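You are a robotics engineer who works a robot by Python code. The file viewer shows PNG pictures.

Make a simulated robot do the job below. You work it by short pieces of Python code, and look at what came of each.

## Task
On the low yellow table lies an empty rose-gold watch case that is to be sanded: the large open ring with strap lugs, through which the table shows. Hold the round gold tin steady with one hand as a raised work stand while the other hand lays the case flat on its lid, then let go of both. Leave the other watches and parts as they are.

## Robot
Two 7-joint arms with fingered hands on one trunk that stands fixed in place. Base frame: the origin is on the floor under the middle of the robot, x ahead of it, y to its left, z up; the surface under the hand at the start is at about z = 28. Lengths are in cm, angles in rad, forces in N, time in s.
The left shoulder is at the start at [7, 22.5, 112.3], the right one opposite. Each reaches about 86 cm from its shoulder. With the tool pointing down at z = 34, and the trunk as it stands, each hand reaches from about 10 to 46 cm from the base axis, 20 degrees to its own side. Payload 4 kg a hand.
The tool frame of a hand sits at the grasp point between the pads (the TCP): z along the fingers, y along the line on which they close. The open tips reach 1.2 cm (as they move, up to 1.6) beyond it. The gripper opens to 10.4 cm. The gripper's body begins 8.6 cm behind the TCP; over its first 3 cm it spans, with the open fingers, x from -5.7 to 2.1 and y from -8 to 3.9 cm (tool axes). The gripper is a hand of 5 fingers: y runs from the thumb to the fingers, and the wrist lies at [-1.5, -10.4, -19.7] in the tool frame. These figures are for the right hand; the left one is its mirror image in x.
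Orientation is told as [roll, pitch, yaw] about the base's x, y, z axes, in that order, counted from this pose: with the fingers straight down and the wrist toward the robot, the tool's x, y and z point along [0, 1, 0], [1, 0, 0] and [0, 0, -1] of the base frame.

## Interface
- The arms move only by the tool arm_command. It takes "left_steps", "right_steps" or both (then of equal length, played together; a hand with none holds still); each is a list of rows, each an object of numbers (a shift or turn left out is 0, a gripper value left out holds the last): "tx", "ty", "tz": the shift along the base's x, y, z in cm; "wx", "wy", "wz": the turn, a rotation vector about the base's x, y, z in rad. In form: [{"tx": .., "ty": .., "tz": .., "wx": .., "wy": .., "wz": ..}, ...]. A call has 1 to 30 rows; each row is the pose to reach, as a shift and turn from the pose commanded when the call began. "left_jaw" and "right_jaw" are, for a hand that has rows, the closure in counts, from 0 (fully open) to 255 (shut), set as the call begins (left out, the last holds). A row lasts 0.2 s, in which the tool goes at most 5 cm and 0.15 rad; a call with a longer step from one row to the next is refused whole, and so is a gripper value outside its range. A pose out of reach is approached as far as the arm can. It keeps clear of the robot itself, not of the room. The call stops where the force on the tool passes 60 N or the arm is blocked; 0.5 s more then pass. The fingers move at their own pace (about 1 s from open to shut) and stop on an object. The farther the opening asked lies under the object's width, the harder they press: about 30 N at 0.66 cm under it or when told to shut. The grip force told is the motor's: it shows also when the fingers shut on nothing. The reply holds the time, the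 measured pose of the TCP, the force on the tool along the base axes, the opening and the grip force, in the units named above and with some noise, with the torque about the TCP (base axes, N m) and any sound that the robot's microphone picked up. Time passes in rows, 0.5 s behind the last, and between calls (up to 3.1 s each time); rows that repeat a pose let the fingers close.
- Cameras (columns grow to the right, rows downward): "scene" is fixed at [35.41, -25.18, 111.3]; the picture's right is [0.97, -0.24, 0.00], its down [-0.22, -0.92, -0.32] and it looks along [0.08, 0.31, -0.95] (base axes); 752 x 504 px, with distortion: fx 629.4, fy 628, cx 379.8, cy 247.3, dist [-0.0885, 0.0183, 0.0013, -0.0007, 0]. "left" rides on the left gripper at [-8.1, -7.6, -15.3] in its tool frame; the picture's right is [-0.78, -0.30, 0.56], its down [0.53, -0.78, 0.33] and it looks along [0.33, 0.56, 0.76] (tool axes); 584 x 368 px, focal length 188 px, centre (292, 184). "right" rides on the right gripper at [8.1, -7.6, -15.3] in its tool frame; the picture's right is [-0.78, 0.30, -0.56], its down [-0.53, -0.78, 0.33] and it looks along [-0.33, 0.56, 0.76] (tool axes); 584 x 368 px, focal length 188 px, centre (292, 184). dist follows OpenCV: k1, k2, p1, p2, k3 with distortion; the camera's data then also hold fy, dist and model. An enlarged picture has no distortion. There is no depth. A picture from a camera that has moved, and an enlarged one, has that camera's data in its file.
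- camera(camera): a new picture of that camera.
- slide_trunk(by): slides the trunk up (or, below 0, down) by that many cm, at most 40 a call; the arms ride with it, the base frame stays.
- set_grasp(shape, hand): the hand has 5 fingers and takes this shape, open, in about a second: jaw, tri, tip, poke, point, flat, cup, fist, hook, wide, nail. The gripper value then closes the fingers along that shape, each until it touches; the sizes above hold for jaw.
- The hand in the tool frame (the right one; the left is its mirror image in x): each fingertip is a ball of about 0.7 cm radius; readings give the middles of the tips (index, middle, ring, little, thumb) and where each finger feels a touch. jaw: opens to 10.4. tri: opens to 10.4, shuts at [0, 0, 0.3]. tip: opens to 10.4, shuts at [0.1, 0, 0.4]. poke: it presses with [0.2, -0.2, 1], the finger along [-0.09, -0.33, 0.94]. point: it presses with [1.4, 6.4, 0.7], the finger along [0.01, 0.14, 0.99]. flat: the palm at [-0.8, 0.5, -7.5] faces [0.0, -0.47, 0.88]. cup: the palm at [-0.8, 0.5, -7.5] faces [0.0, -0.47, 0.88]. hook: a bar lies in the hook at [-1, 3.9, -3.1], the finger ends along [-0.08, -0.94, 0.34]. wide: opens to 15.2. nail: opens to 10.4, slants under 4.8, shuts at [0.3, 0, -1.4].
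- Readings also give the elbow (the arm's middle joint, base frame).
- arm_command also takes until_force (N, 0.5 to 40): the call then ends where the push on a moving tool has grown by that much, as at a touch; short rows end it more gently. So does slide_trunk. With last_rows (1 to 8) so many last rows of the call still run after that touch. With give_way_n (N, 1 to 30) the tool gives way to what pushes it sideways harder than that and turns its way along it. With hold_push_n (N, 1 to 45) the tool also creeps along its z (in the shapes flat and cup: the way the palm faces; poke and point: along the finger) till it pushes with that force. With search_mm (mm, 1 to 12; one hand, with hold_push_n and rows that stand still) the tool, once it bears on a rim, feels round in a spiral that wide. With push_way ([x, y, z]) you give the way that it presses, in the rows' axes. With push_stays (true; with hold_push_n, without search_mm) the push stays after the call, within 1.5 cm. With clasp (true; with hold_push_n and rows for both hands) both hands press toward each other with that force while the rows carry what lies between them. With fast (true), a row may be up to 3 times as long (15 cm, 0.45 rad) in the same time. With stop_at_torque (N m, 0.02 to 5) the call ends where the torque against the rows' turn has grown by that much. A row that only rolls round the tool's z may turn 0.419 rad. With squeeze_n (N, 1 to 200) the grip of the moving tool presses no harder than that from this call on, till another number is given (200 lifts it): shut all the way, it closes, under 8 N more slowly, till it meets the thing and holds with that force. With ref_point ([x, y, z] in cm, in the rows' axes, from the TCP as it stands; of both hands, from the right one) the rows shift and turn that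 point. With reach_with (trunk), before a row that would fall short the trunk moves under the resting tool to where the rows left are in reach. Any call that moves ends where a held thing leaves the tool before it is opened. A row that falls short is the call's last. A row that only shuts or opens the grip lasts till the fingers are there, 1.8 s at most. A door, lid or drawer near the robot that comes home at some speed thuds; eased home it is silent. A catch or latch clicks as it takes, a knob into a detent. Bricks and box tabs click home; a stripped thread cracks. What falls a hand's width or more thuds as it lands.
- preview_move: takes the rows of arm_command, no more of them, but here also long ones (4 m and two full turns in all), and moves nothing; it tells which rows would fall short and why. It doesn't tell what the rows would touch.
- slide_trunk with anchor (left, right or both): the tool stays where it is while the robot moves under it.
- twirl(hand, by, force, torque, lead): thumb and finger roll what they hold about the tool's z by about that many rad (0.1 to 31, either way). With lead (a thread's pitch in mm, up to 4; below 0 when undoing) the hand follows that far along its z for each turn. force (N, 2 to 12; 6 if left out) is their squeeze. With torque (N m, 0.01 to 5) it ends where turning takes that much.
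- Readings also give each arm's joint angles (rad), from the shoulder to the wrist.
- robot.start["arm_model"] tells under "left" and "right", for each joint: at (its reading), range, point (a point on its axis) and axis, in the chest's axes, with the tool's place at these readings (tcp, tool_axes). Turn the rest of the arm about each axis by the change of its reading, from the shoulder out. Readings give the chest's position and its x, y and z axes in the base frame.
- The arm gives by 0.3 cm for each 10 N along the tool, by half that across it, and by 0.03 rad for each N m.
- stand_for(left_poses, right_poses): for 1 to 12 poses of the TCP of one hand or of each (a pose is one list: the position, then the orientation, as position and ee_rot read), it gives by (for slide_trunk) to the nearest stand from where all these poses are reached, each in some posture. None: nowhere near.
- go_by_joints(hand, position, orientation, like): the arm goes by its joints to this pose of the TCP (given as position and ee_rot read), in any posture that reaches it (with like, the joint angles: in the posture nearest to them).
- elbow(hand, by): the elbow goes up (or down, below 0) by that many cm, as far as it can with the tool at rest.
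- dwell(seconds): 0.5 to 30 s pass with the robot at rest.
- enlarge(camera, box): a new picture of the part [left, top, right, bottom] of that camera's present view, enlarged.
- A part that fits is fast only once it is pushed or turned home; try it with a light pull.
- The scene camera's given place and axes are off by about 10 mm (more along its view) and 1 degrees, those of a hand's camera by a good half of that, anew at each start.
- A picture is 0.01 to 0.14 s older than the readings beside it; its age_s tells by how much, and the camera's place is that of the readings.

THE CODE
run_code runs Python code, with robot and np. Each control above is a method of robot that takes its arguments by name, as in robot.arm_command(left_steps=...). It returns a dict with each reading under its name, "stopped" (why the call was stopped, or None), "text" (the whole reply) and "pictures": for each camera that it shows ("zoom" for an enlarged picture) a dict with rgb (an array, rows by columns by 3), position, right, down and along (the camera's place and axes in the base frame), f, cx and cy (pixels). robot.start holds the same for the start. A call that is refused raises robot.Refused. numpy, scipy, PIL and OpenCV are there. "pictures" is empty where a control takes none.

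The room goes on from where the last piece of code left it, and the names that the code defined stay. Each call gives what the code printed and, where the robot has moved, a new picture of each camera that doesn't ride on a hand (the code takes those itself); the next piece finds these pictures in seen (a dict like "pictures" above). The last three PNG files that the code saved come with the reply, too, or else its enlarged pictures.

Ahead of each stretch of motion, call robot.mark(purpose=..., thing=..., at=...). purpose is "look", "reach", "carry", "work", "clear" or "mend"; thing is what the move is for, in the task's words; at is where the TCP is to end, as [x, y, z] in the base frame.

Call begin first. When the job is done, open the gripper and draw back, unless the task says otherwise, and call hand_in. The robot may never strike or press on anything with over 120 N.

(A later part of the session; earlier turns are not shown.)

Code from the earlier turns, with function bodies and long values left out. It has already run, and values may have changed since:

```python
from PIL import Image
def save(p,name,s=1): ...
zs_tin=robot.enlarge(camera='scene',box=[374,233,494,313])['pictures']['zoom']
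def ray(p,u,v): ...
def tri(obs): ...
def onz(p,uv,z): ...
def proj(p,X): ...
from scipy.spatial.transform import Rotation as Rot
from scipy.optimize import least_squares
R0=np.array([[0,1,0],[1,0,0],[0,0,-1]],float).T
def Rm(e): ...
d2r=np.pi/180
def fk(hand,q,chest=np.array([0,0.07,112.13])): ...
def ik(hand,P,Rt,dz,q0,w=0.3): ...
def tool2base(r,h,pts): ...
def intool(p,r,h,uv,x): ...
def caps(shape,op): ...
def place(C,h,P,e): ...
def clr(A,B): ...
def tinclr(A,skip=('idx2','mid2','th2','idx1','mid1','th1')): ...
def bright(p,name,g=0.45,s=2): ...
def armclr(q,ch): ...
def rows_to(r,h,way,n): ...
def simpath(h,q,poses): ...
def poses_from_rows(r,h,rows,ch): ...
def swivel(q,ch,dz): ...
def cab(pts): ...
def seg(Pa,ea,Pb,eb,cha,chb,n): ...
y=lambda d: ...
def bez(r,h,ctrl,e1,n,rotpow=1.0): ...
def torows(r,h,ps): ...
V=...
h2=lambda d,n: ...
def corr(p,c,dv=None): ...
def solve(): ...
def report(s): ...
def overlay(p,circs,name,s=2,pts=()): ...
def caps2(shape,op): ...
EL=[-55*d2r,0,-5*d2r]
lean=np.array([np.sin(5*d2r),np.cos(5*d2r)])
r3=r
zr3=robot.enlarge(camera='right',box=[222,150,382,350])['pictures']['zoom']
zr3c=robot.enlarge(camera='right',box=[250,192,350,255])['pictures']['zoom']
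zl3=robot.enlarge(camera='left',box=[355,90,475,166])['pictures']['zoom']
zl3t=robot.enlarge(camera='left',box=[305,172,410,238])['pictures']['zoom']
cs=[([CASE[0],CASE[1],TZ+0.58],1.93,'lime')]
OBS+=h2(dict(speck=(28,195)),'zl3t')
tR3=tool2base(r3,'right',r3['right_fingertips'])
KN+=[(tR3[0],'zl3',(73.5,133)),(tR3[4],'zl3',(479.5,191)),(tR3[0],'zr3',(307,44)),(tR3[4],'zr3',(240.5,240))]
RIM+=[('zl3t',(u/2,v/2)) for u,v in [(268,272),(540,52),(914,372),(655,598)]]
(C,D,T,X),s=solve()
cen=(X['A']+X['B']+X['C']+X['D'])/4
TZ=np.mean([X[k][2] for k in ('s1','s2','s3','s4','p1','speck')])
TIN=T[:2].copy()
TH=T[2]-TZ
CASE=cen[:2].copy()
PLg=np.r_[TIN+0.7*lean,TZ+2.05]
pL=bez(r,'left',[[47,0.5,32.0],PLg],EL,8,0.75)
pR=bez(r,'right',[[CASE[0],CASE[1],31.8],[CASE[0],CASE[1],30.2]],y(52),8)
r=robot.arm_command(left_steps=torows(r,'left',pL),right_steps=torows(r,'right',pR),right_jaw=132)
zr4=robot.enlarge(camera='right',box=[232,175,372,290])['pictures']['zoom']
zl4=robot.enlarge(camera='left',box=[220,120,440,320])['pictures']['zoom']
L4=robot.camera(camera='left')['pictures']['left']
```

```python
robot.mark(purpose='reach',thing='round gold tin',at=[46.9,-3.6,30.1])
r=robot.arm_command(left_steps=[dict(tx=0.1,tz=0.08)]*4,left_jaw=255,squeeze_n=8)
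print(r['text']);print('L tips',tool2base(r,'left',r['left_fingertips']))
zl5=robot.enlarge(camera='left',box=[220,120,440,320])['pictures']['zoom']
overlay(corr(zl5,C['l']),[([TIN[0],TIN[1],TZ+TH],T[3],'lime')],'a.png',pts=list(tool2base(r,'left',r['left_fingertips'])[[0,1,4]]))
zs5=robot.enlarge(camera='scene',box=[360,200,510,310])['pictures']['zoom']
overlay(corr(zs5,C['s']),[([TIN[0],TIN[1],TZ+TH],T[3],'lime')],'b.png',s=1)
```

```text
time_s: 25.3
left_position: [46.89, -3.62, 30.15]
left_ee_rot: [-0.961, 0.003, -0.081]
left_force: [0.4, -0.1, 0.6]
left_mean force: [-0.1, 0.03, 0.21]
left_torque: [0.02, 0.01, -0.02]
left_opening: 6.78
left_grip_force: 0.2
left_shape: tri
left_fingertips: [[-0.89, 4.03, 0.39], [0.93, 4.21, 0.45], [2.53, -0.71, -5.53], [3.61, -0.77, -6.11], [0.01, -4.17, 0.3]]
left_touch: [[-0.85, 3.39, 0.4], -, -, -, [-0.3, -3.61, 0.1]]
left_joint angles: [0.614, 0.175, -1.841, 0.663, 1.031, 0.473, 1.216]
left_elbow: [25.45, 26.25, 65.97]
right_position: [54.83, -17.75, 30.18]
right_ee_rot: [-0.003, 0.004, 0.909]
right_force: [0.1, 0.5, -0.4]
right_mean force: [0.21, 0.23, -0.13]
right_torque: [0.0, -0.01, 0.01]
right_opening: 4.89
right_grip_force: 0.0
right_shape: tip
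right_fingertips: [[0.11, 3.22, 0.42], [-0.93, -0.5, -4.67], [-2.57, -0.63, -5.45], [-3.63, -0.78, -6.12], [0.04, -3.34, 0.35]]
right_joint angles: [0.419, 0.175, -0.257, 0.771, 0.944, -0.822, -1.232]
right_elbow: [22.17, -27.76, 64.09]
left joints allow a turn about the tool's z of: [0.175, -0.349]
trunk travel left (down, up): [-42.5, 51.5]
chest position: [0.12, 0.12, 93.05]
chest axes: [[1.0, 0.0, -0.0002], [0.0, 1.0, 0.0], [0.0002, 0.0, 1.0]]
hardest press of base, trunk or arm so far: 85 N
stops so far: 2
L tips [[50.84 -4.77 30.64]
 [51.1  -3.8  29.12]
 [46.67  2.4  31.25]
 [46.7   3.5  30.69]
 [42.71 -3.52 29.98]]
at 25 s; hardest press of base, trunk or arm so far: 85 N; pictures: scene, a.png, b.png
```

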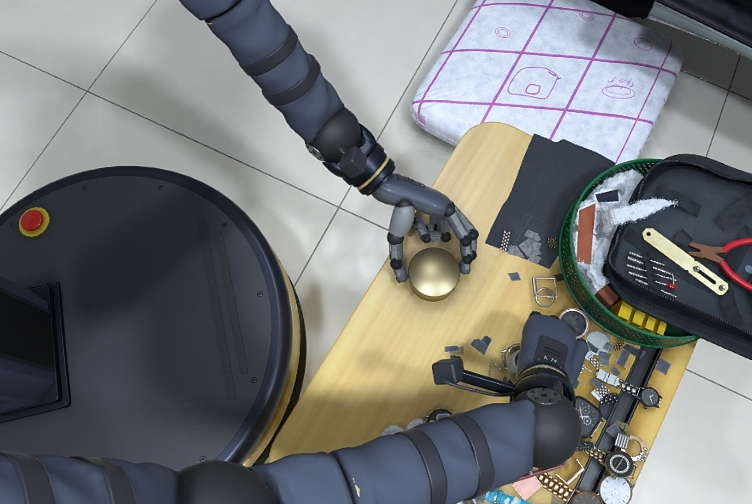

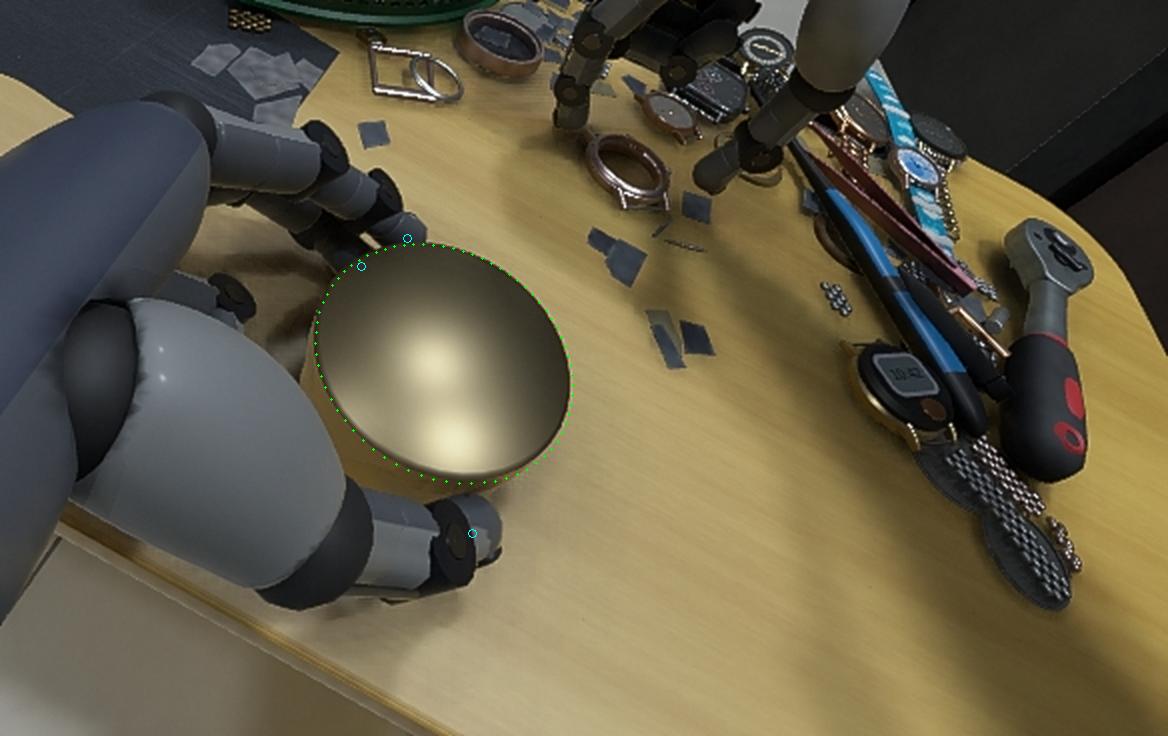

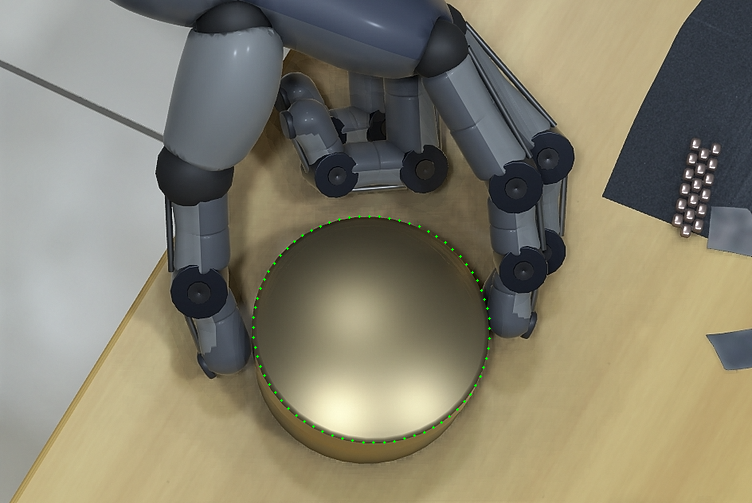

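```python
robot.mark(purpose='reach',thing='rose-gold watch case',at=[54.8,-17.7,29.2])
zs=[-0.35,-0.6,-0.75]+list(np.arange(-0.85,-1.45,-0.08))
r=robot.arm_command(right_steps=[dict(tz=float(z)) for z in zs],until_force=2)
print(r['text']);print('R tips',tool2base(r,'right',r['right_fingertips']))
zr5=robot.enlarge(camera='right',box=[252,175,352,275])['pictures']['zoom']
overlay(corr(zr5,C['r']),[([CASE[0],CASE[1],TZ+0.58],1.93,'lime')],'a.png',pts=list(tool2base(r,'right',r['right_fingertips'])[[0,4]]))
zl5=robot.enlarge(camera='left',box=[310,135,400,192])['pictures']['zoom'];bright(zl5,'b.png',0.7)
```

```text
time_s: 27.1
left_position: [46.88, -3.64, 30.14]
left_ee_rot: [-0.961, 0.003, -0.081]
left_force: [0.1, 0.3, 0.2]
left_torque: [0.03, -0.02, 0.02]
left_opening: 5.96
left_grip_force: 7.7
left_shape: tri
left_fingertips: [[-0.88, 3.78, 0.39], [0.9, 3.54, 0.35], [2.44, -0.77, -6.38], [3.62, -0.67, -6.9], [0.05, -3.84, 0.29]]
left_touch: [[-0.86, 3.33, 0.43], [0.74, 2.93, 0.55], -, -, [-0.12, -3.38, 0.22]]
left_joint angles: [0.614, 0.175, -1.841, 0.663, 1.031, 0.473, 1.216]
left_elbow: [25.45, 26.25, 65.97]
right_position: [54.92, -17.8, 29.35]
right_ee_rot: [-0.003, 0.002, 0.909]
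right_force: [0.6, 0.0, 0.7]
right_torque: [0.03, -0.02, 0.04]
right_opening: 4.98
right_grip_force: 0.0
right_shape: tip
right_fingertips: [[0.08, 3.24, 0.38], [-0.93, -0.5, -4.67], [-2.57, -0.63, -5.45], [-3.63, -0.78, -6.12], [0.04, -3.34, 0.35]]
right_touch: [[0.31, 3.44, 1.18], -, -, -, -]
right_joint angles: [0.436, 0.162, -0.25, 0.709, 0.967, -0.798, -1.281]
right_elbow: [22.78, -27.37, 64.79]
right joints allow a turn about the tool's z of: [0.873, -0.349]
trunk travel left (down, up): [-42.5, 51.5]
chest position: [0.12, 0.12, 93.05]
chest axes: [[1.0, 0.0, -0.0001], [0.0, 1.0, 0.0], [0.0001, 0.0, 1.0]]
hardest press of base, trunk or arm so far: 85 N
stops so far: 2
stopped in row 7 (right hand): the force on the tool changed by as much as was asked; the commanded pose now lies on the row's line, as far along as the tool got
R tips [[ 56.85 -15.2   28.96]
 [ 55.34 -18.75  34.02]
 [ 56.55 -19.86  34.81]
 [ 57.3  -20.63  35.48]
 [ 52.84 -20.41  29.01]]
at 27 s; hardest press of base, trunk or arm so far: 85 N; pictures: scene, a.png, b.png
```

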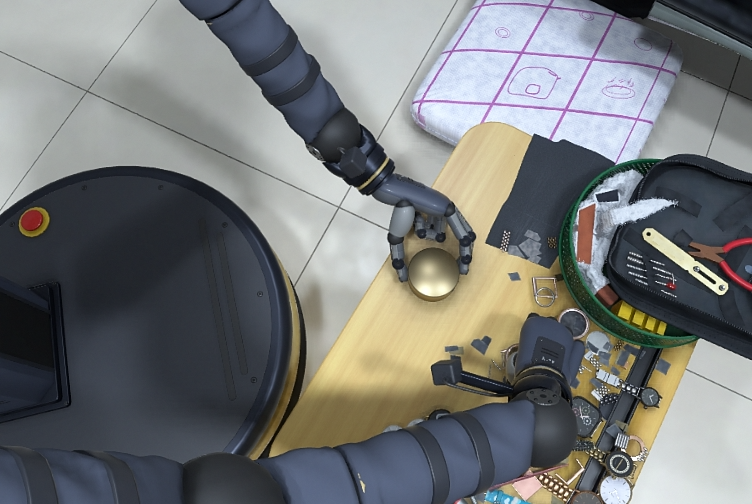

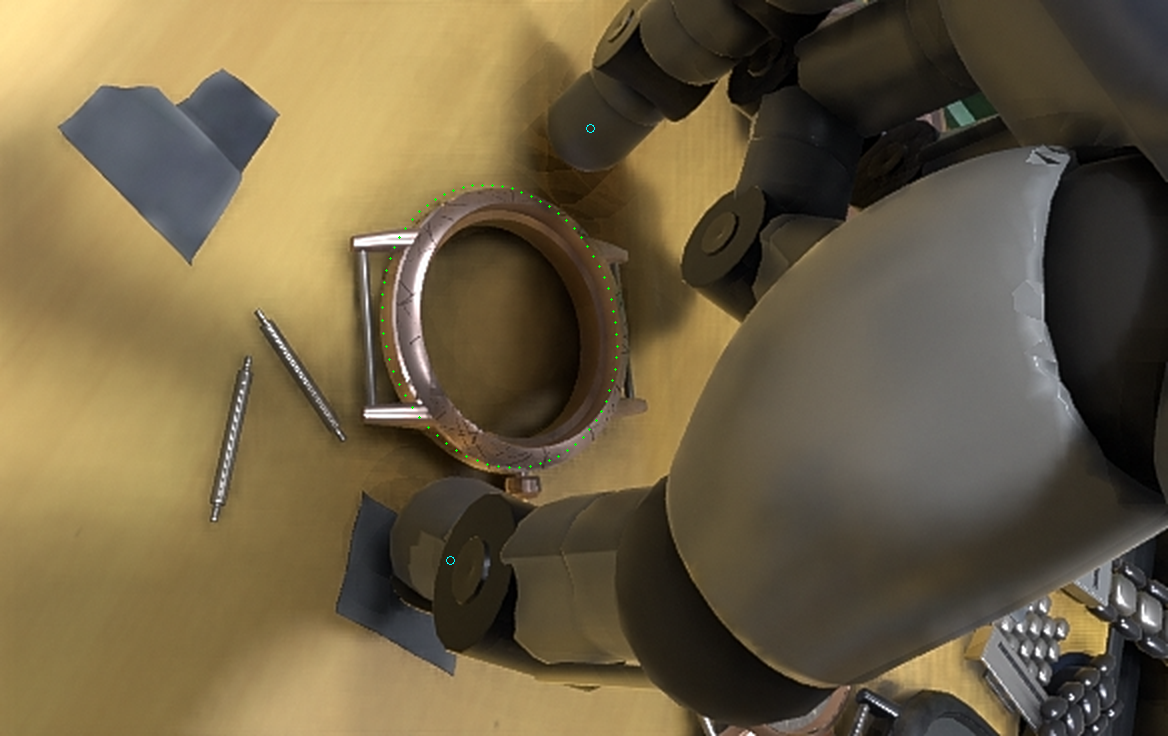

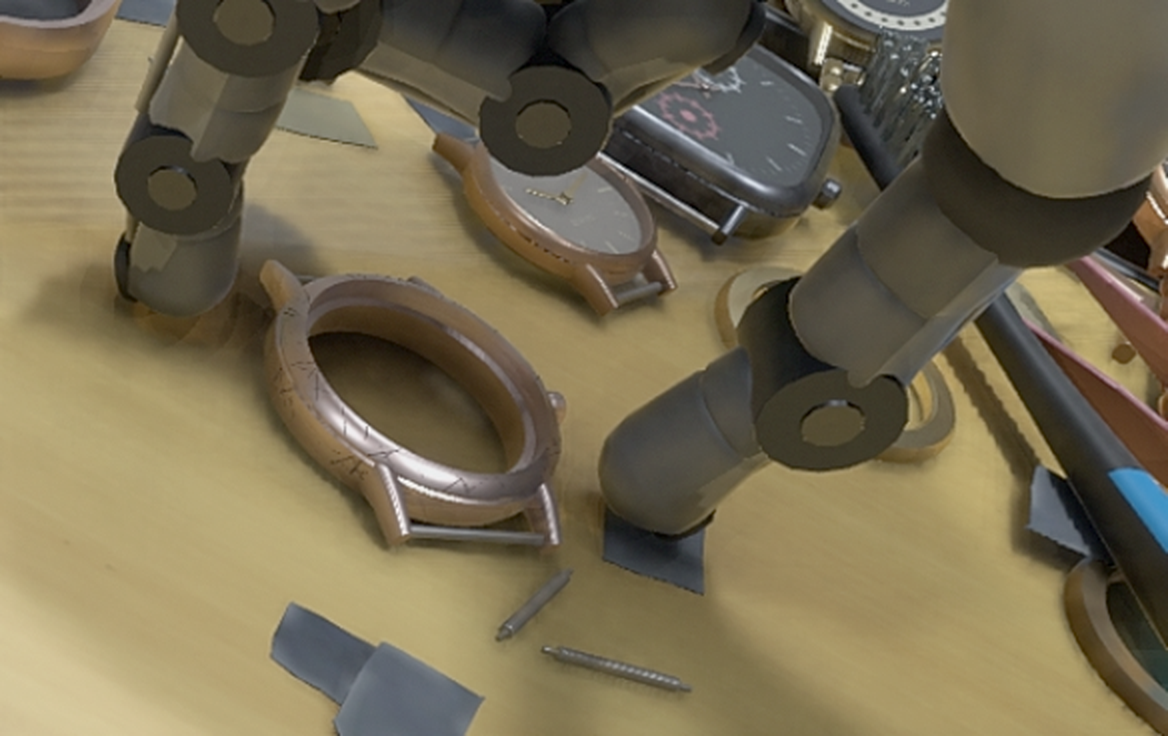

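```python
robot.mark(purpose='reach',thing='rose-gold watch case',at=[54.85,-17.75,29.3])
r=robot.arm_command(right_steps=[dict(tx=-0.07,ty=0.06)]*6,right_jaw=255,squeeze_n=5,hold_push_n=2.5)
print(r['text']);print('R tips',tool2base(r,'right',r['right_fingertips']))
zr6=robot.enlarge(camera='right',box=[252,175,352,275])['pictures']['zoom']
overlay(corr(zr6,C['r']),[([CASE[0],CASE[1],TZ+0.58],1.93,'lime')],'a.png',pts=list(tool2base(r,'right',r['right_fingertips'])[[0,4]]))
zl6=robot.enlarge(camera='left',box=[310,135,400,192])['pictures']['zoom'];bright(zl6,'b.png',0.7)
```

```text
time_s: 29.3
left_position: [46.88, -3.64, 30.14]
left_ee_rot: [-0.961, 0.003, -0.081]
left_force: [0.9, 0.2, -0.8]
left_mean force: [-0.03, 0.0, 0.05]
left_torque: [-0.01, 0.02, 0.0]
left_opening: 6.12
left_grip_force: 8.2
left_shape: tri
left_fingertips: [[-0.86, 3.95, 0.38], [0.9, 3.54, 0.35], [2.46, -0.42, -6.52], [3.64, -0.59, -7.04], [0.05, -3.84, 0.29]]
left_touch: [[-0.96, 3.27, 0.4], [0.68, 2.97, 0.45], -, -, [-0.09, -3.42, 0.25]]
left_joint angles: [0.614, 0.175, -1.843, 0.663, 1.031, 0.473, 1.216]
left_elbow: [25.45, 26.25, 65.97]
right_position: [54.89, -17.75, 29.39]
right_ee_rot: [-0.003, 0.004, 0.909]
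right_force: [-0.1, -0.1, 0.2]
right_mean force: [-0.37, 0.27, 2.48]
right_torque: [-0.01, 0.02, 0.01]
right_opening: 3.04
right_grip_force: 5.0
right_shape: tip
right_fingertips: [[0.03, 2.26, 0.43], [-0.81, -0.32, -5.66], [-2.45, -0.57, -6.31], [-3.59, -0.55, -6.94], [-0.03, -2.77, 0.35]]
right_touch: [[0.01, 1.69, 0.47], -, -, -, [0.11, -2.05, 0.5]]
right_joint angles: [0.435, 0.162, -0.251, 0.714, 0.963, -0.798, -1.276]
right_elbow: [22.65, -27.19, 63.98]
right joints allow a turn about the tool's z of: [0.873, -0.349]
trunk travel left (down, up): [-42.5, 51.5]
chest position: [0.12, 0.12, 93.05]
chest axes: [[1.0, 0.0, -0.0001], [0.0, 1.0, 0.0], [0.0001, 0.0, 1.0]]
hardest press of base, trunk or arm so far: 85 N
stops so far: 2
R tips [[ 56.26 -15.95  28.95]
 [ 55.33 -18.47  35.05]
 [ 56.47 -19.67  35.71]
 [ 57.38 -20.36  36.34]
 [ 53.21 -19.96  29.05]]
at 29 s; hardest press of base, trunk or arm so far: 85 N; pictures: scene, a.png, b.png
```

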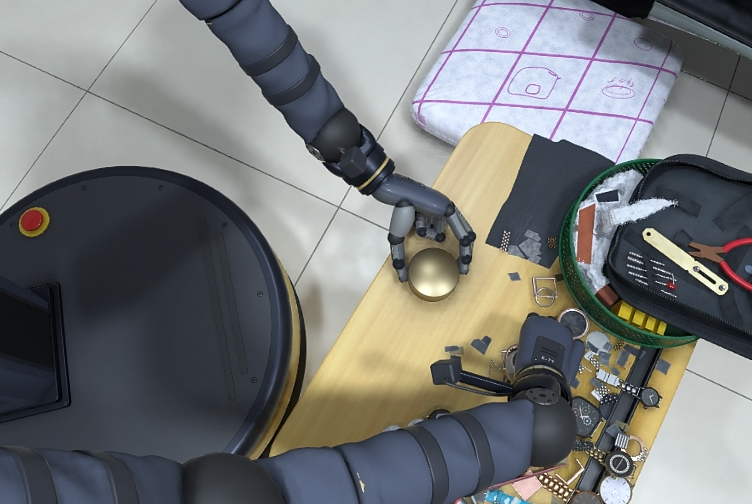

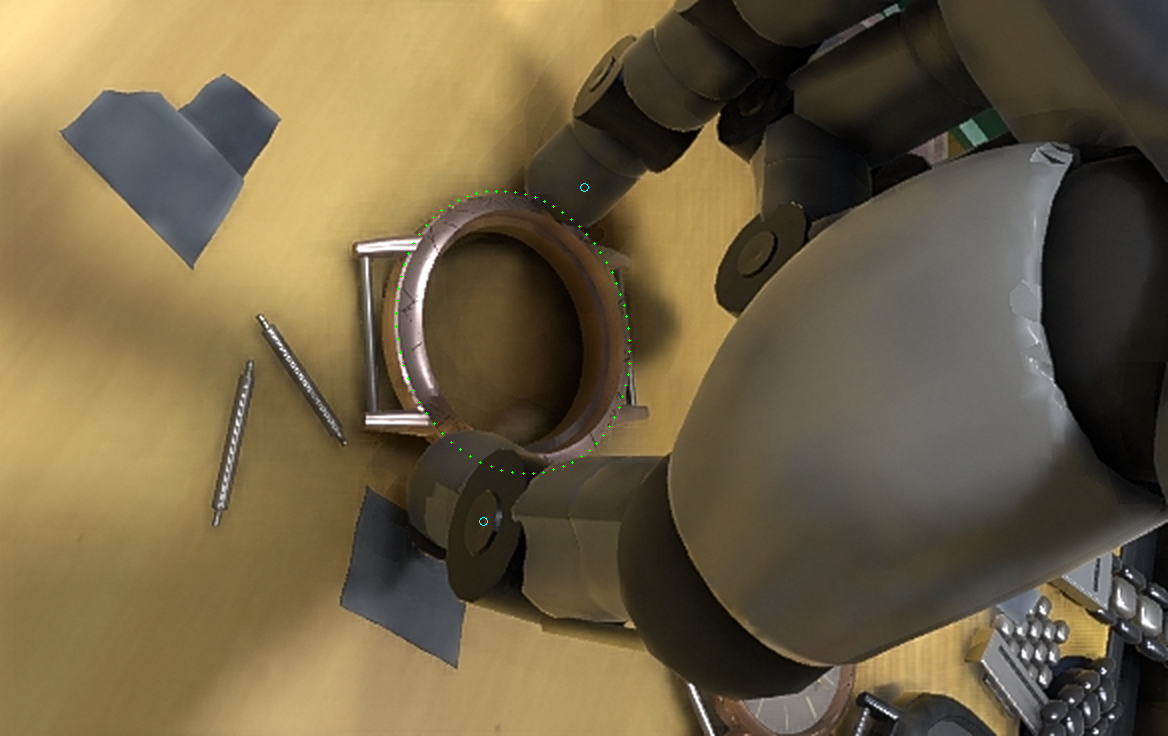

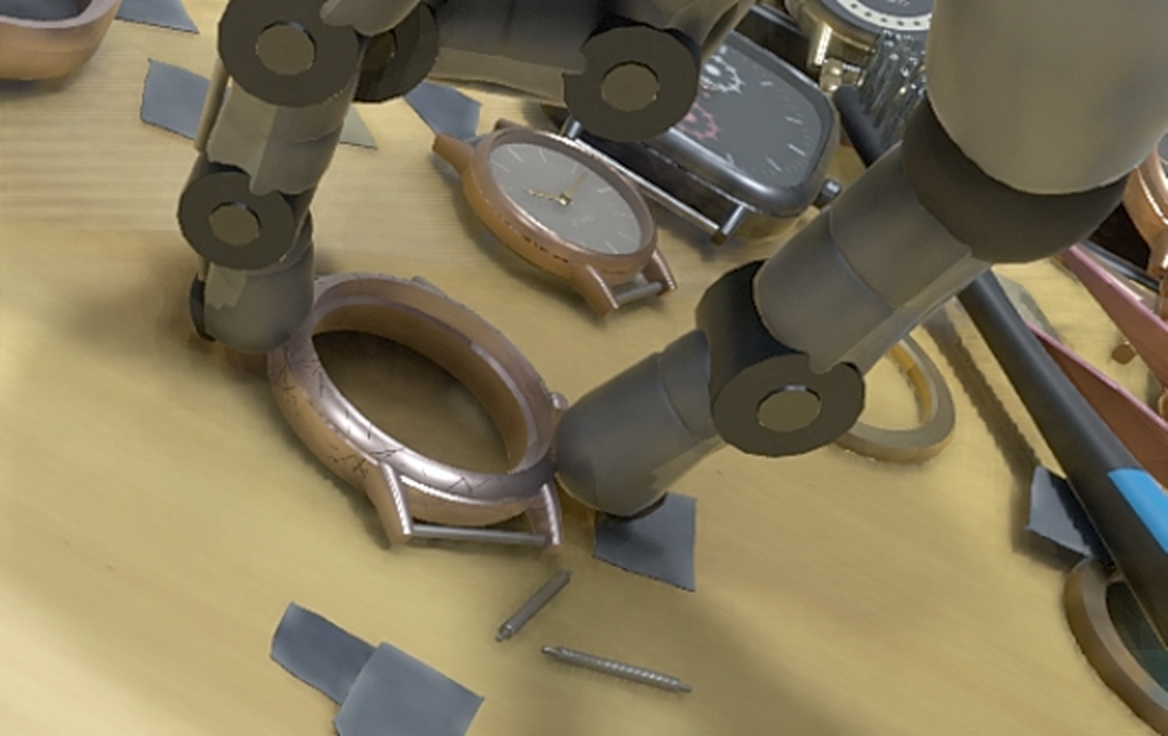

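```python
r6=r;TZr=28.17
zl6t=robot.enlarge(camera='left',box=[242,175,342,255])['pictures']['zoom']
overlay(corr(zl6t,C['l']),[([TIN[0],TIN[1],TZ+TH],T[3],'lime')],'a.png')
zs6=robot.enlarge(camera='scene',box=[374,233,494,313])['pictures']['zoom']
a=np.asarray(zs6['rgb']).astype(float);b=np.asarray(zs_tin['rgb']).astype(float)
Image.fromarray(np.stack([a.mean(2),b.mean(2),b.mean(2)],2).astype(np.uint8)).save('b.png')
cin=Rm(r['right_ee_rot']).T@(np.r_[CASE,TZr]-np.array(r['right_position']));print('case bottom centre in tool',cin)
A=place(caps2('tri',6.5),'left',np.array(r['left_position']),r['left_ee_rot'])
ch=np.array(r['chest position']);q=np.array(r['right_joint angles'])
for YR in (62,70):
    tgt=np.r_[TIN+[0.03,-0.15],TZr+TH]-Rm(y(YR))@cin
    P=np.array(r['right_position'])
    ps=[(P+[0,0,0.8*i],Rm(r['right_ee_rot'])) for i in (1,2,3)]
    rr=dict(r);rr['right_position']=P+[0,0,2.4]
    ps+=bez(rr,'right',[[54,-16.5,35.5],[47,-8,35],tgt+[0,0,1.6]],y(YR),9)
    ps+=[(tgt+[0,0,d],Rm(y(YR))) for d in (0.8,0)]
    print(YR,tgt,robot.preview_move(right_steps=torows(r,'right',ps))['text'])
    qs=simpath('right',q.copy(),[(P_,Q,ch) for P_,Q in ps])
    for (P_,Q),x in zip(ps,qs): print('  ',P_,clr(A,place(caps2('tip',4.0),'right',P_,Rot.from_matrix(Q@R0.T).as_euler('xyz'))),armclr(x,ch))
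```

```text
case bottom centre in tool [ 0.16 -0.05  1.22]
62 [46.98 -4.42 32.51] every row is in reach
right fingertips at the last pose, as now bent (base frame): [[47.9, -2.4, 32.0], [47.6, -5.0, 38.1], [48.8, -6.1, 38.8], [49.8, -6.6, 39.2], [45.6, -6.7, 32.1]]
   [ 54.89 -17.75  30.19] (np.float64(10.3), 'idx2', 'idx1') 15.9
   [ 54.89 -17.75  30.99] (np.float64(10.4), 'idx2', 'idx1') 15.5
   [ 54.89 -17.75  31.79] (np.float64(10.6), 'idx2', 'idx1') 15.1
   [ 54.38 -17.08  32.88] (np.float64(10.0), 'idx2', 'idx1') 14.7
   [ 53.54 -15.98  33.68] (np.float64(8.9), 'idx2', 'idx1') 14.6
   [ 52.45 -14.53  34.24] (np.float64(7.5), 'idx2', 'idx2') 14.7
   [ 51.23 -12.86  34.58] (np.float64(5.8), 'idx2', 'idx2') 15.1
   [ 49.99 -11.04  34.73] (np.float64(4.2), 'idx2', 'idx2') 15.7
   [48.84 -9.19 34.73] (np.float64(2.9), 'idx1', 'idx2') 16.5
   [47.89 -7.4  34.6 ] (np.float64(2.1), 'idx1', 'idx2') 17.3
   [47.23 -5.78 34.39] (np.float64(1.9), 'idx1', 'idx2') 18.1
   [46.98 -4.42 34.11] (np.float64(1.4), 'idx0', 'idx1') 18.7
   [46.98 -4.42 33.31] (np.float64(1.2), 'palm0', 'idx0') 18.9
   [46.98 -4.42 32.51] (np.float64(1.0), 'palm0', 'idx0') 19.0
70 [46.99 -4.4  32.51] every row is in reach
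right fingertips at the last pose, as now bent (base frame): [[47.6, -2.2, 32.0], [47.7, -4.9, 38.1], [49.1, -5.7, 38.8], [50.1, -6.1, 39.2], [46.0, -6.9, 32.1]]
   [ 54.89 -17.75  30.19] (np.float64(10.3), 'idx2', 'idx1') 15.9
   [ 54.89 -17.75  30.99] (np.float64(10.4), 'idx2', 'idx1') 15.5
   [ 54.89 -17.75  31.79] (np.float64(10.6), 'idx2', 'idx1') 15.1
   [ 54.39 -17.08  32.88] (np.float64(9.9), 'idx2', 'idx1') 14.7
   [ 53.54 -15.98  33.68] (np.float64(8.8), 'idx2', 'idx1') 14.5
   [ 52.45 -14.53  34.24] (np.float64(7.4), 'idx2', 'idx2') 14.6
   [ 51.23 -12.85  34.58] (np.float64(5.7), 'idx2', 'idx2') 14.9
   [ 49.99 -11.04  34.73] (np.float64(4.1), 'idx2', 'idx2') 15.4
   [48.84 -9.18 34.73] (np.float64(2.8), 'idx1', 'idx2') 16.0
   [47.89 -7.39 34.6 ] (np.float64(2.2), 'idx1', 'idx2') 16.7
   [47.23 -5.76 34.39] (np.float64(2.1), 'idx1', 'idx2') 17.4
   [46.99 -4.4  34.11] (np.float64(1.4), 'palm0', 'idx1') 18.1
   [46.99 -4.4  33.31] (np.float64(1.2), 'palm0', 'idx0') 18.3
   [46.99 -4.4  32.51] (np.float64(1.1), 'palm0', 'idx0') 18.5
at 29 s; hardest press of base, trunk or arm so far: 85 N; pictures: scene, a.png, b.png
```

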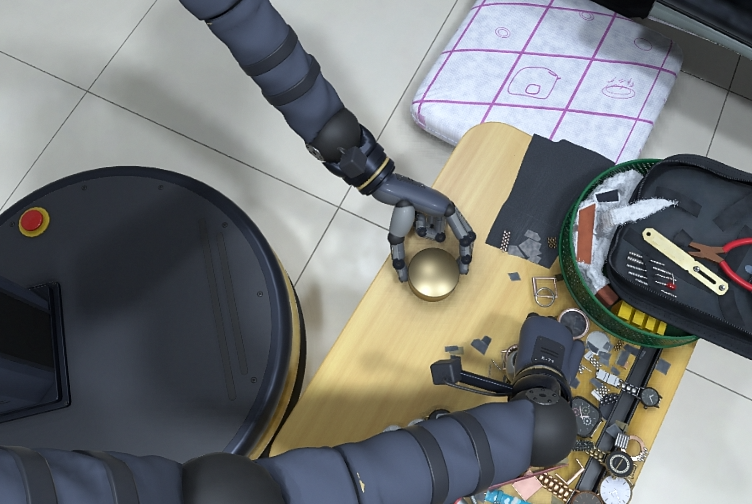

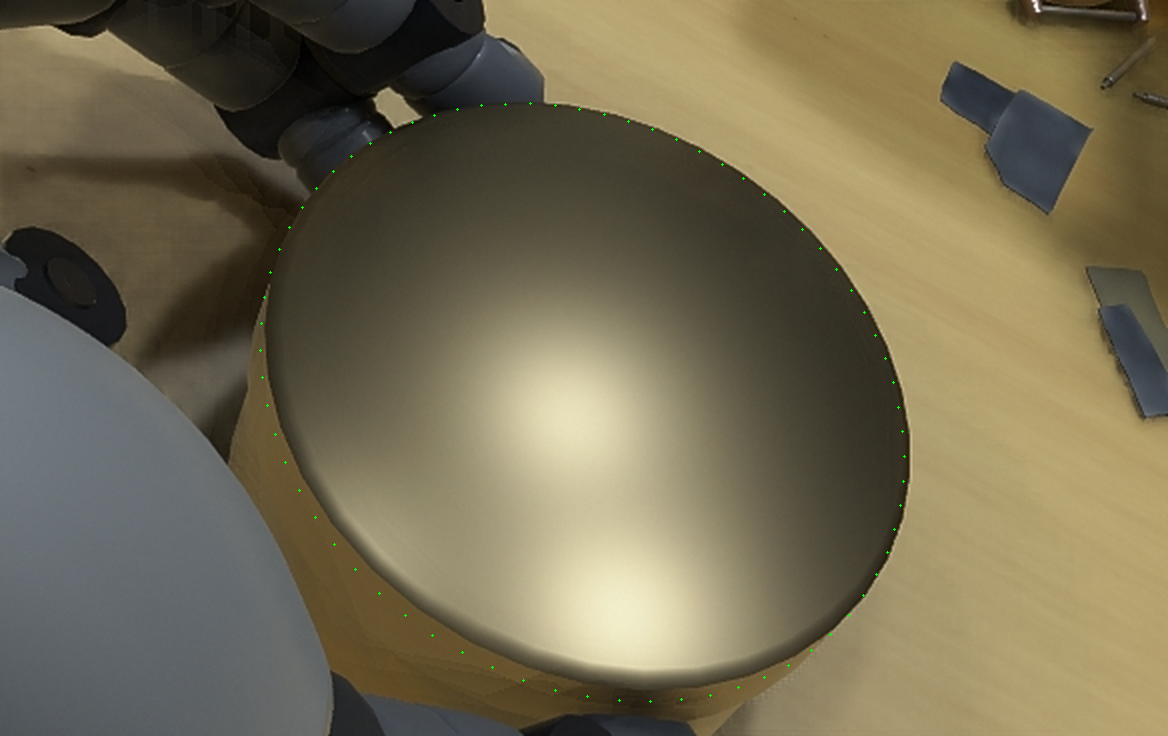

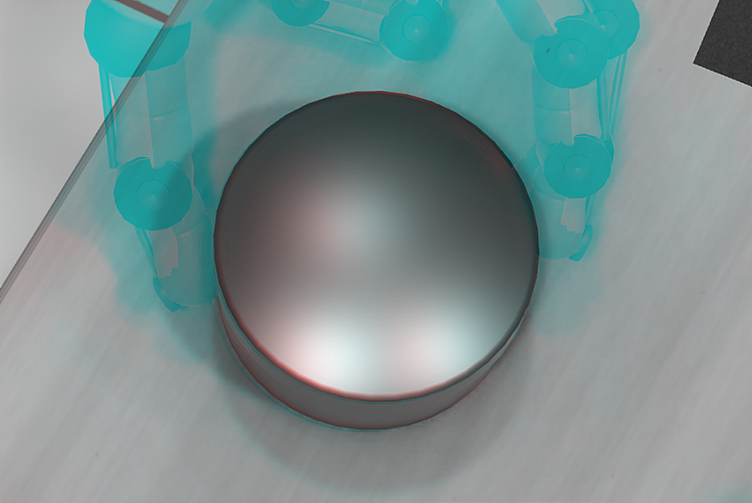

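```python
YR=67
tgt=np.r_[TIN+[0.05,-0.1],TZr+TH]-Rm(y(YR))@cin
robot.mark(purpose='carry',thing='rose-gold watch case',at=[float(v) for v in tgt])
r=robot.arm_command(right_steps=[dict(tz=0.8*i) for i in (1,2,3)])
print(r['stopped'],r['right_position'],r['right_opening'],r['right_grip_force'],r.get('right_touch'),r['right_elbow'])
zl7=robot.enlarge(camera='left',box=[315,115,415,178])['pictures']['zoom'];bright(zl7,'a.png',0.7)
held=r['stopped'] is None and r['right_opening']>2.6 and r['right_grip_force']>3 and armclr(r['right_joint angles'],np.array(r['chest position']))>13
if held:
    ps=bez(r,'right',[[54,-16.5,35.5],[47,-8,35],tgt+[0,0,1.4]],y(YR),9)
    r=robot.arm_command(right_steps=torows(r,'right',ps))
print(r['text']);r7=r
zl8=robot.enlarge(camera='left',box=[225,130,385,270])['pictures']['zoom'];bright(zl8,'b.png',0.7)
zr8=robot.enlarge(camera='right',box=[222,160,372,290])['pictures']['zoom'];bright(zr8,'c.png',0.7)
```

```text
None [54.77, -17.72, 31.67] 2.64 5.0 [[-0.03, 1.18, 0.53], None, None, None, [-0.37, -2.51, 1.12]] [20.77, -28.22, 63.65]
time_s: 32.5
left_position: [46.88, -3.63, 30.15]
left_ee_rot: [-0.961, 0.003, -0.081]
left_force: [-0.3, -0.4, -0.6]
left_torque: [0.03, 0.02, -0.02]
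left_opening: 6.12
left_grip_force: 7.7
left_shape: tri
left_fingertips: [[-0.86, 3.95, 0.38], [0.9, 3.54, 0.35], [2.46, -0.42, -6.52], [3.64, -0.59, -7.04], [0.05, -3.84, 0.29]]
left_touch: [[-0.94, 3.26, 0.42], [0.68, 2.97, 0.47], -, -, [-0.08, -3.4, 0.35]]
left_joint angles: [0.614, 0.175, -1.841, 0.663, 1.031, 0.473, 1.216]
left_elbow: [25.45, 26.25, 65.97]
right_position: [47.04, -4.21, 33.9]
right_ee_rot: [-0.001, 0.002, 1.166]
right_force: [0.4, -0.2, -0.1]
right_torque: [0.0, -0.01, -0.01]
right_opening: 2.63
right_grip_force: 4.7
right_shape: tip
right_fingertips: [[-0.02, 1.8, 0.38], [-0.81, -0.32, -5.66], [-2.54, -0.43, -6.41], [-3.59, -0.55, -6.94], [0.18, -2.3, 0.26]]
right_touch: [[0.01, 1.23, 0.44], -, -, -, [-0.37, -2.5, 1.1]]
right_joint angles: [0.288, 0.206, -0.627, 1.216, 0.843, -0.883, -0.897]
right_elbow: [17.51, -28.27, 62.03]
right joints allow a turn about the tool's z of: [0.873, -1.222]
trunk travel left (down, up): [-42.5, 51.5]
chest position: [0.12, 0.14, 93.06]
chest axes: [[1.0, 0.0, -0.0001], [0.0, 1.0, -0.0002], [0.0001, 0.0002, 1.0]]
hardest press of base, trunk or arm so far: 85 N
stops so far: 2
at 33 s; hardest press of base, trunk or arm so far: 85 N; pictures: scene, a.png, b.png, c.png
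```

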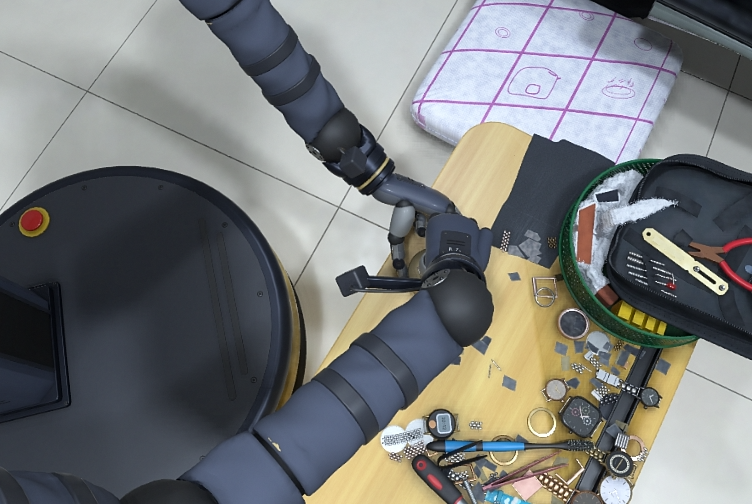

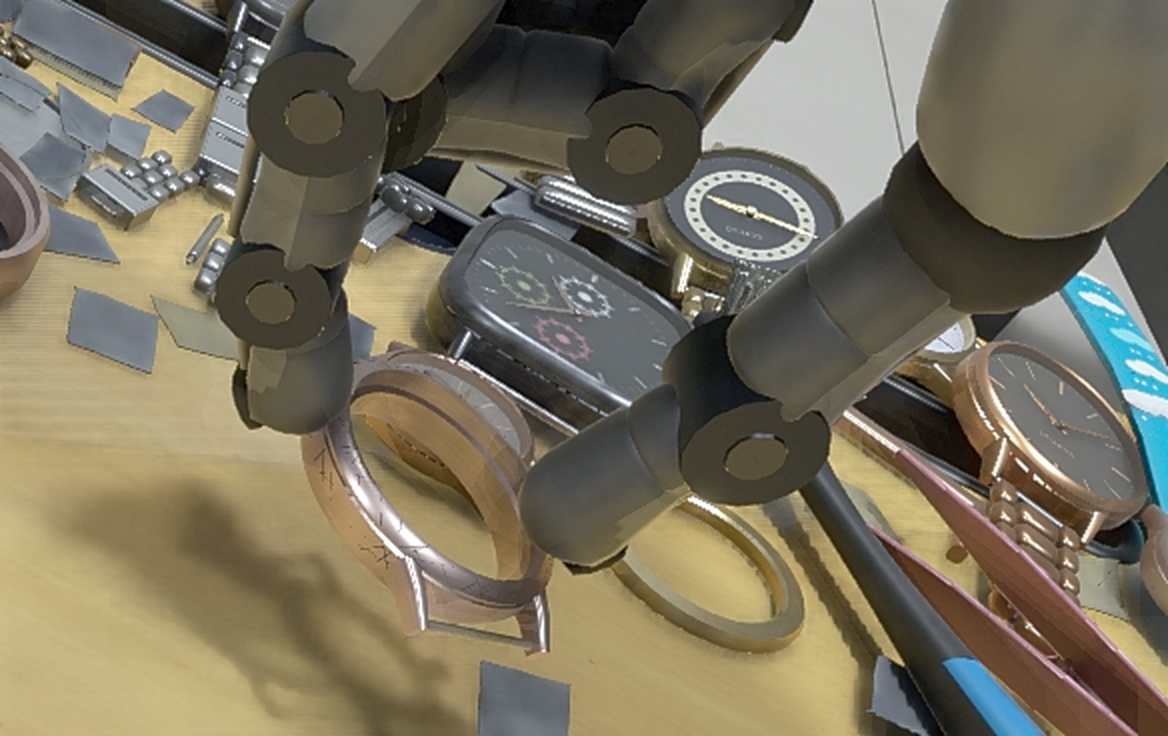

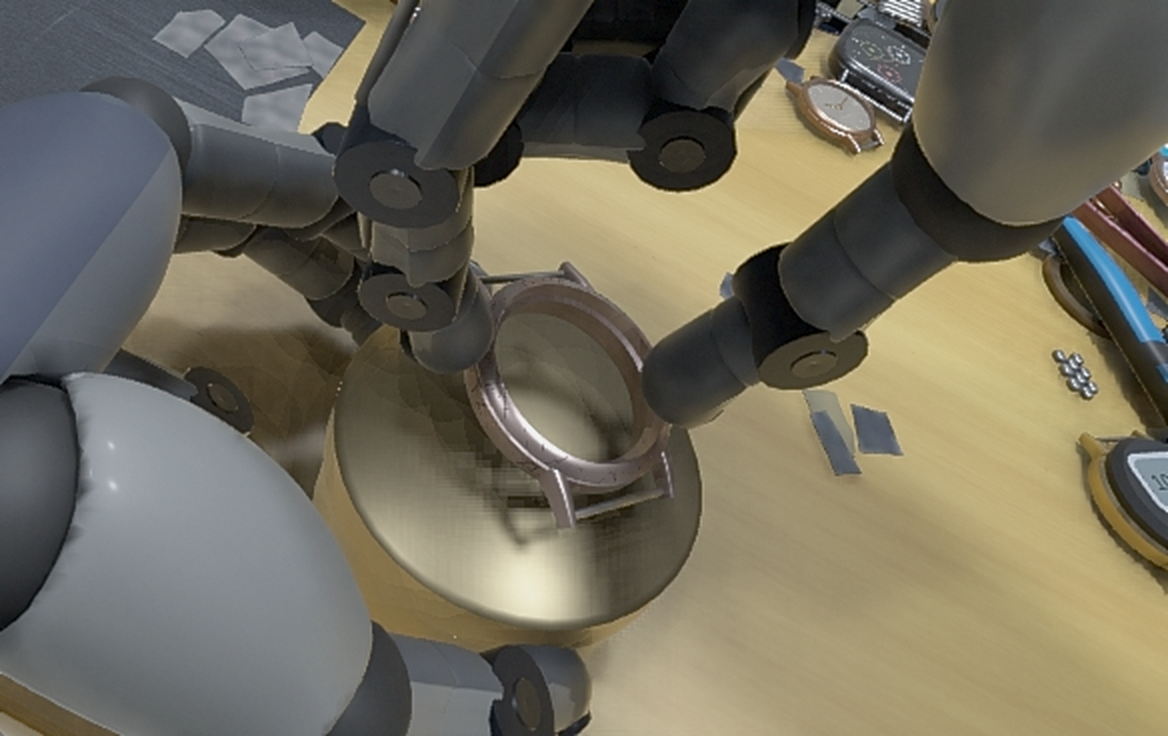

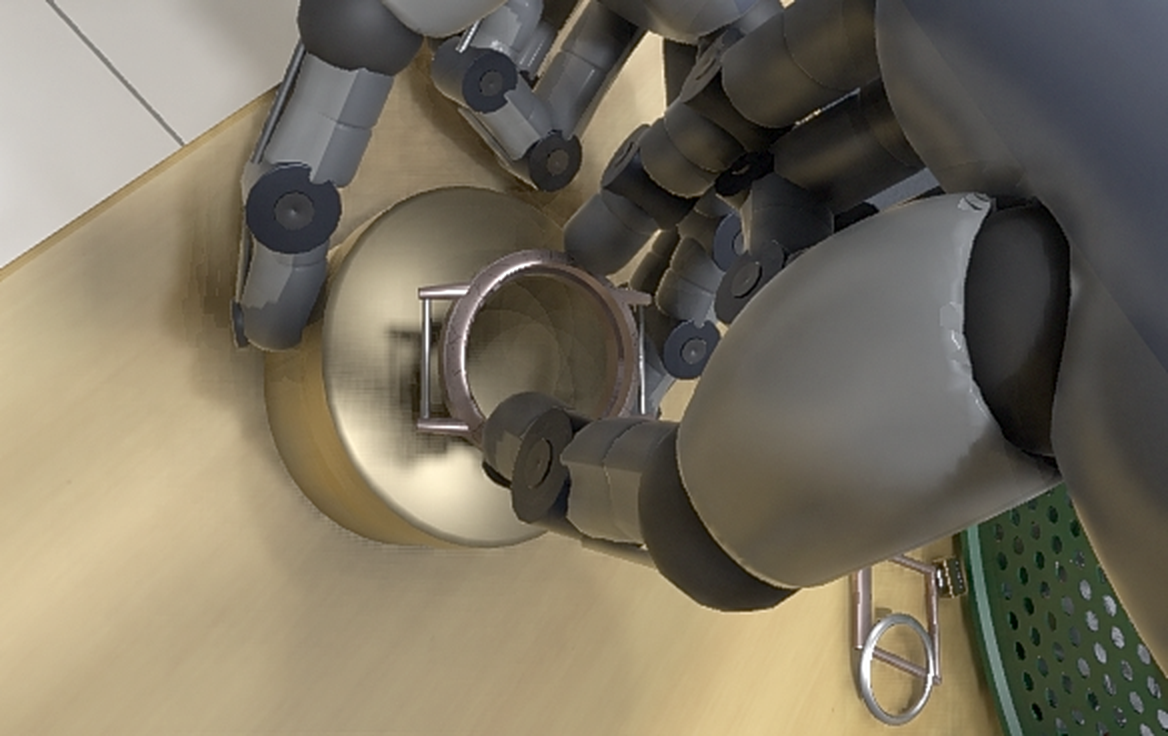

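```python
cl8=corr(zl8,C['l']);cr8=corr(zr8,C['r'])
M={k:X[k]-np.r_[CASE,TZ] for k in ('A','B','C','D','crown')}
o8=[('A',cl8,(567,524)),('B',cl8,(667,494)),('D',cl8,(567,266)),('A',cr8,(421,293)),('B',cr8,(421,426)),('C',cr8,(648,299))]
def fitcase(o,x0):
    f=lambda x:np.concatenate([proj(p,x[:3]+Rot.from_rotvec(x[3:]).apply(M[k]))-np.array(uv)/2 for k,p,uv in o])
    s=least_squares(f,x0);return s.x,s.fun
x8,e=fitcase(o8,np.r_[46.8,-4.4,32.5,0,0,0.26]);Rc=Rot.from_rotvec(x8[3:]);nrm=Rc.apply([0,0,1])
print(x8,e,'normal',nrm,'tilt',np.degrees(np.arccos(nrm[2])),'in tool',Rm(r['right_ee_rot']).T@nrm)
ring=np.array([x8[:3]+Rc.apply([1.9*np.cos(t),1.9*np.sin(t),0]) for t in np.linspace(0,6.28,36)]);print('lowest',ring[ring[:,2].argmin()],'highest',ring[ring[:,2].argmax()])
rimfit=lambda obs:least_squares(lambda c:[np.linalg.norm(onz(p,np.array(uv)/2,c[2])[:2]-c[:2])-3.42 for p,uv in obs],[46.8,-4.2,31.2]).x
print('lid',rimfit([(cl8,(334,430)),(cl8,(570,629)),(cl8,(703,500)),(cl8,(400,550)),(cr8,(322,335)),(cr8,(460,186)),(cr8,(485,548)),(cr8,(370,470))]))
for ang in (0,5,10):
    Q=Rot.from_rotvec(np.cross(nrm,[0,0,1])/np.linalg.norm(np.cross(nrm,[0,0,1]))*ang*d2r)
    P=np.r_[TIN+[0.05,-0.1],TZr+TH]+Q.apply(np.array(r['right_position'])-x8[:3]);e=Rot.from_matrix(Q.as_matrix()@Rm(r['right_ee_rot'])@R0.T).as_euler('xyz')
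    print(ang,P,e,[clr(A,place(caps2('tip',op),'right',P,e)) for op in (2.8,4.8)])
```

```text
[47.06 -4.62 32.45  0.1  -0.18  0.24] [-0.42  2.75  0.97  2.05 -0.34  0.96  2.4   0.98  2.47  0.18  1.41 -0.08] normal [-0.17 -0.12  0.98] tilt 11.915974776818388 in tool [ 0.1  -0.18 -0.98]
lowest [45.63 -5.81 32.06] highest [48.59 -3.57 32.84]
lid [46.83 -4.38 31.28]
0 [46.82 -3.93 32.74] [-0.    0.    1.17] [(np.float64(0.8), 'palm0', 'idx0'), (np.float64(0.6), 'palm0', 'idx0')]
5 [46.92 -3.85 32.72] [0.04 0.08 1.17] [(np.float64(0.4), 'palm0', 'idx0'), (np.float64(0.2), 'palm0', 'idx0')]
10 [47.02 -3.78 32.68] [0.09 0.15 1.17] [(np.float64(0.0), 'palm0', 'idx0'), (np.float64(-0.2), 'palm0', 'idx0')]
at 33 s; hardest press of base, trunk or arm so far: 85 N; pictures: none, as the robot has not moved
```

```python
robot.mark(purpose='carry',thing='rose-gold watch case',at=[46.85,-4.1,32.6])
zs=[-0.25,-0.5,-0.65]+list(np.arange(-0.77,-1.5,-0.1))
rows=[dict(tx=-0.2*min(1,(i+1)/3),ty=0.12*min(1,(i+1)/3),tz=float(z)) for i,z in enumerate(zs)]
r=robot.arm_command(right_steps=rows,until_force=2.5)
print(r['text'])
zl9=robot.enlarge(camera='left',box=[225,130,385,270])['pictures']['zoom'];bright(zl9,'b.png',0.7)
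zr9=robot.enlarge(camera='right',box=[222,160,372,290])['pictures']['zoom'];bright(zr9,'c.png',0.7)
```

```text
time_s: 34.5
left_position: [46.88, -3.62, 30.14]
left_ee_rot: [-0.961, 0.001, -0.081]
left_force: [0.3, 0.4, -0.3]
left_torque: [0.0, -0.04, -0.01]
left_opening: 6.11
left_grip_force: 8.0
left_shape: tri
left_fingertips: [[-0.91, 3.82, 0.47], [0.9, 3.54, 0.35], [2.46, -0.42, -6.52], [3.64, -0.59, -7.04], [0.16, -3.94, 0.27]]
left_touch: [[-0.85, 3.26, 0.37], [0.72, 2.93, 0.51], -, -, [0.03, -3.43, 0.34]]
left_joint angles: [0.614, 0.173, -1.841, 0.661, 1.03, 0.475, 1.216]
left_elbow: [25.45, 26.25, 65.97]
right_position: [46.98, -4.14, 33.08]
right_ee_rot: [0.001, 0.002, 1.165]
right_force: [-0.6, -0.9, 1.7]
right_torque: [0.0, 0.03, -0.01]
right_opening: 2.59
right_grip_force: 5.1
right_shape: tip
right_fingertips: [[-0.02, 1.8, 0.38], [-0.81, -0.32, -5.66], [-2.54, -0.43, -6.41], [-3.59, -0.55, -6.94], [0.03, -2.26, 0.3]]
right_touch: [[-0.05, 1.3, 0.47], -, -, -, [-0.24, -2.42, 1.05]]
right_joint angles: [0.288, 0.197, -0.628, 1.183, 0.852, -0.86, -0.918]
right_elbow: [17.93, -27.83, 62.28]
right joints allow a turn about the tool's z of: [0.873, -1.047]
trunk travel left (down, up): [-42.5, 51.5]
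chest position: [0.12, 0.12, 93.06]
chest axes: [[1.0, 0.0, 0.0], [0.0, 1.0, 0.0], [0.0, 0.0, 1.0]]
hardest press of base, trunk or arm so far: 85 N
stops so far: 2
stopped in row 8 (right hand): the force on the tool changed by as much as was asked; the commanded pose now lies on the row's line, as far along as the tool got
at 35 s; hardest press of base, trunk or arm so far: 85 N; pictures: scene, b.png, c.png
```

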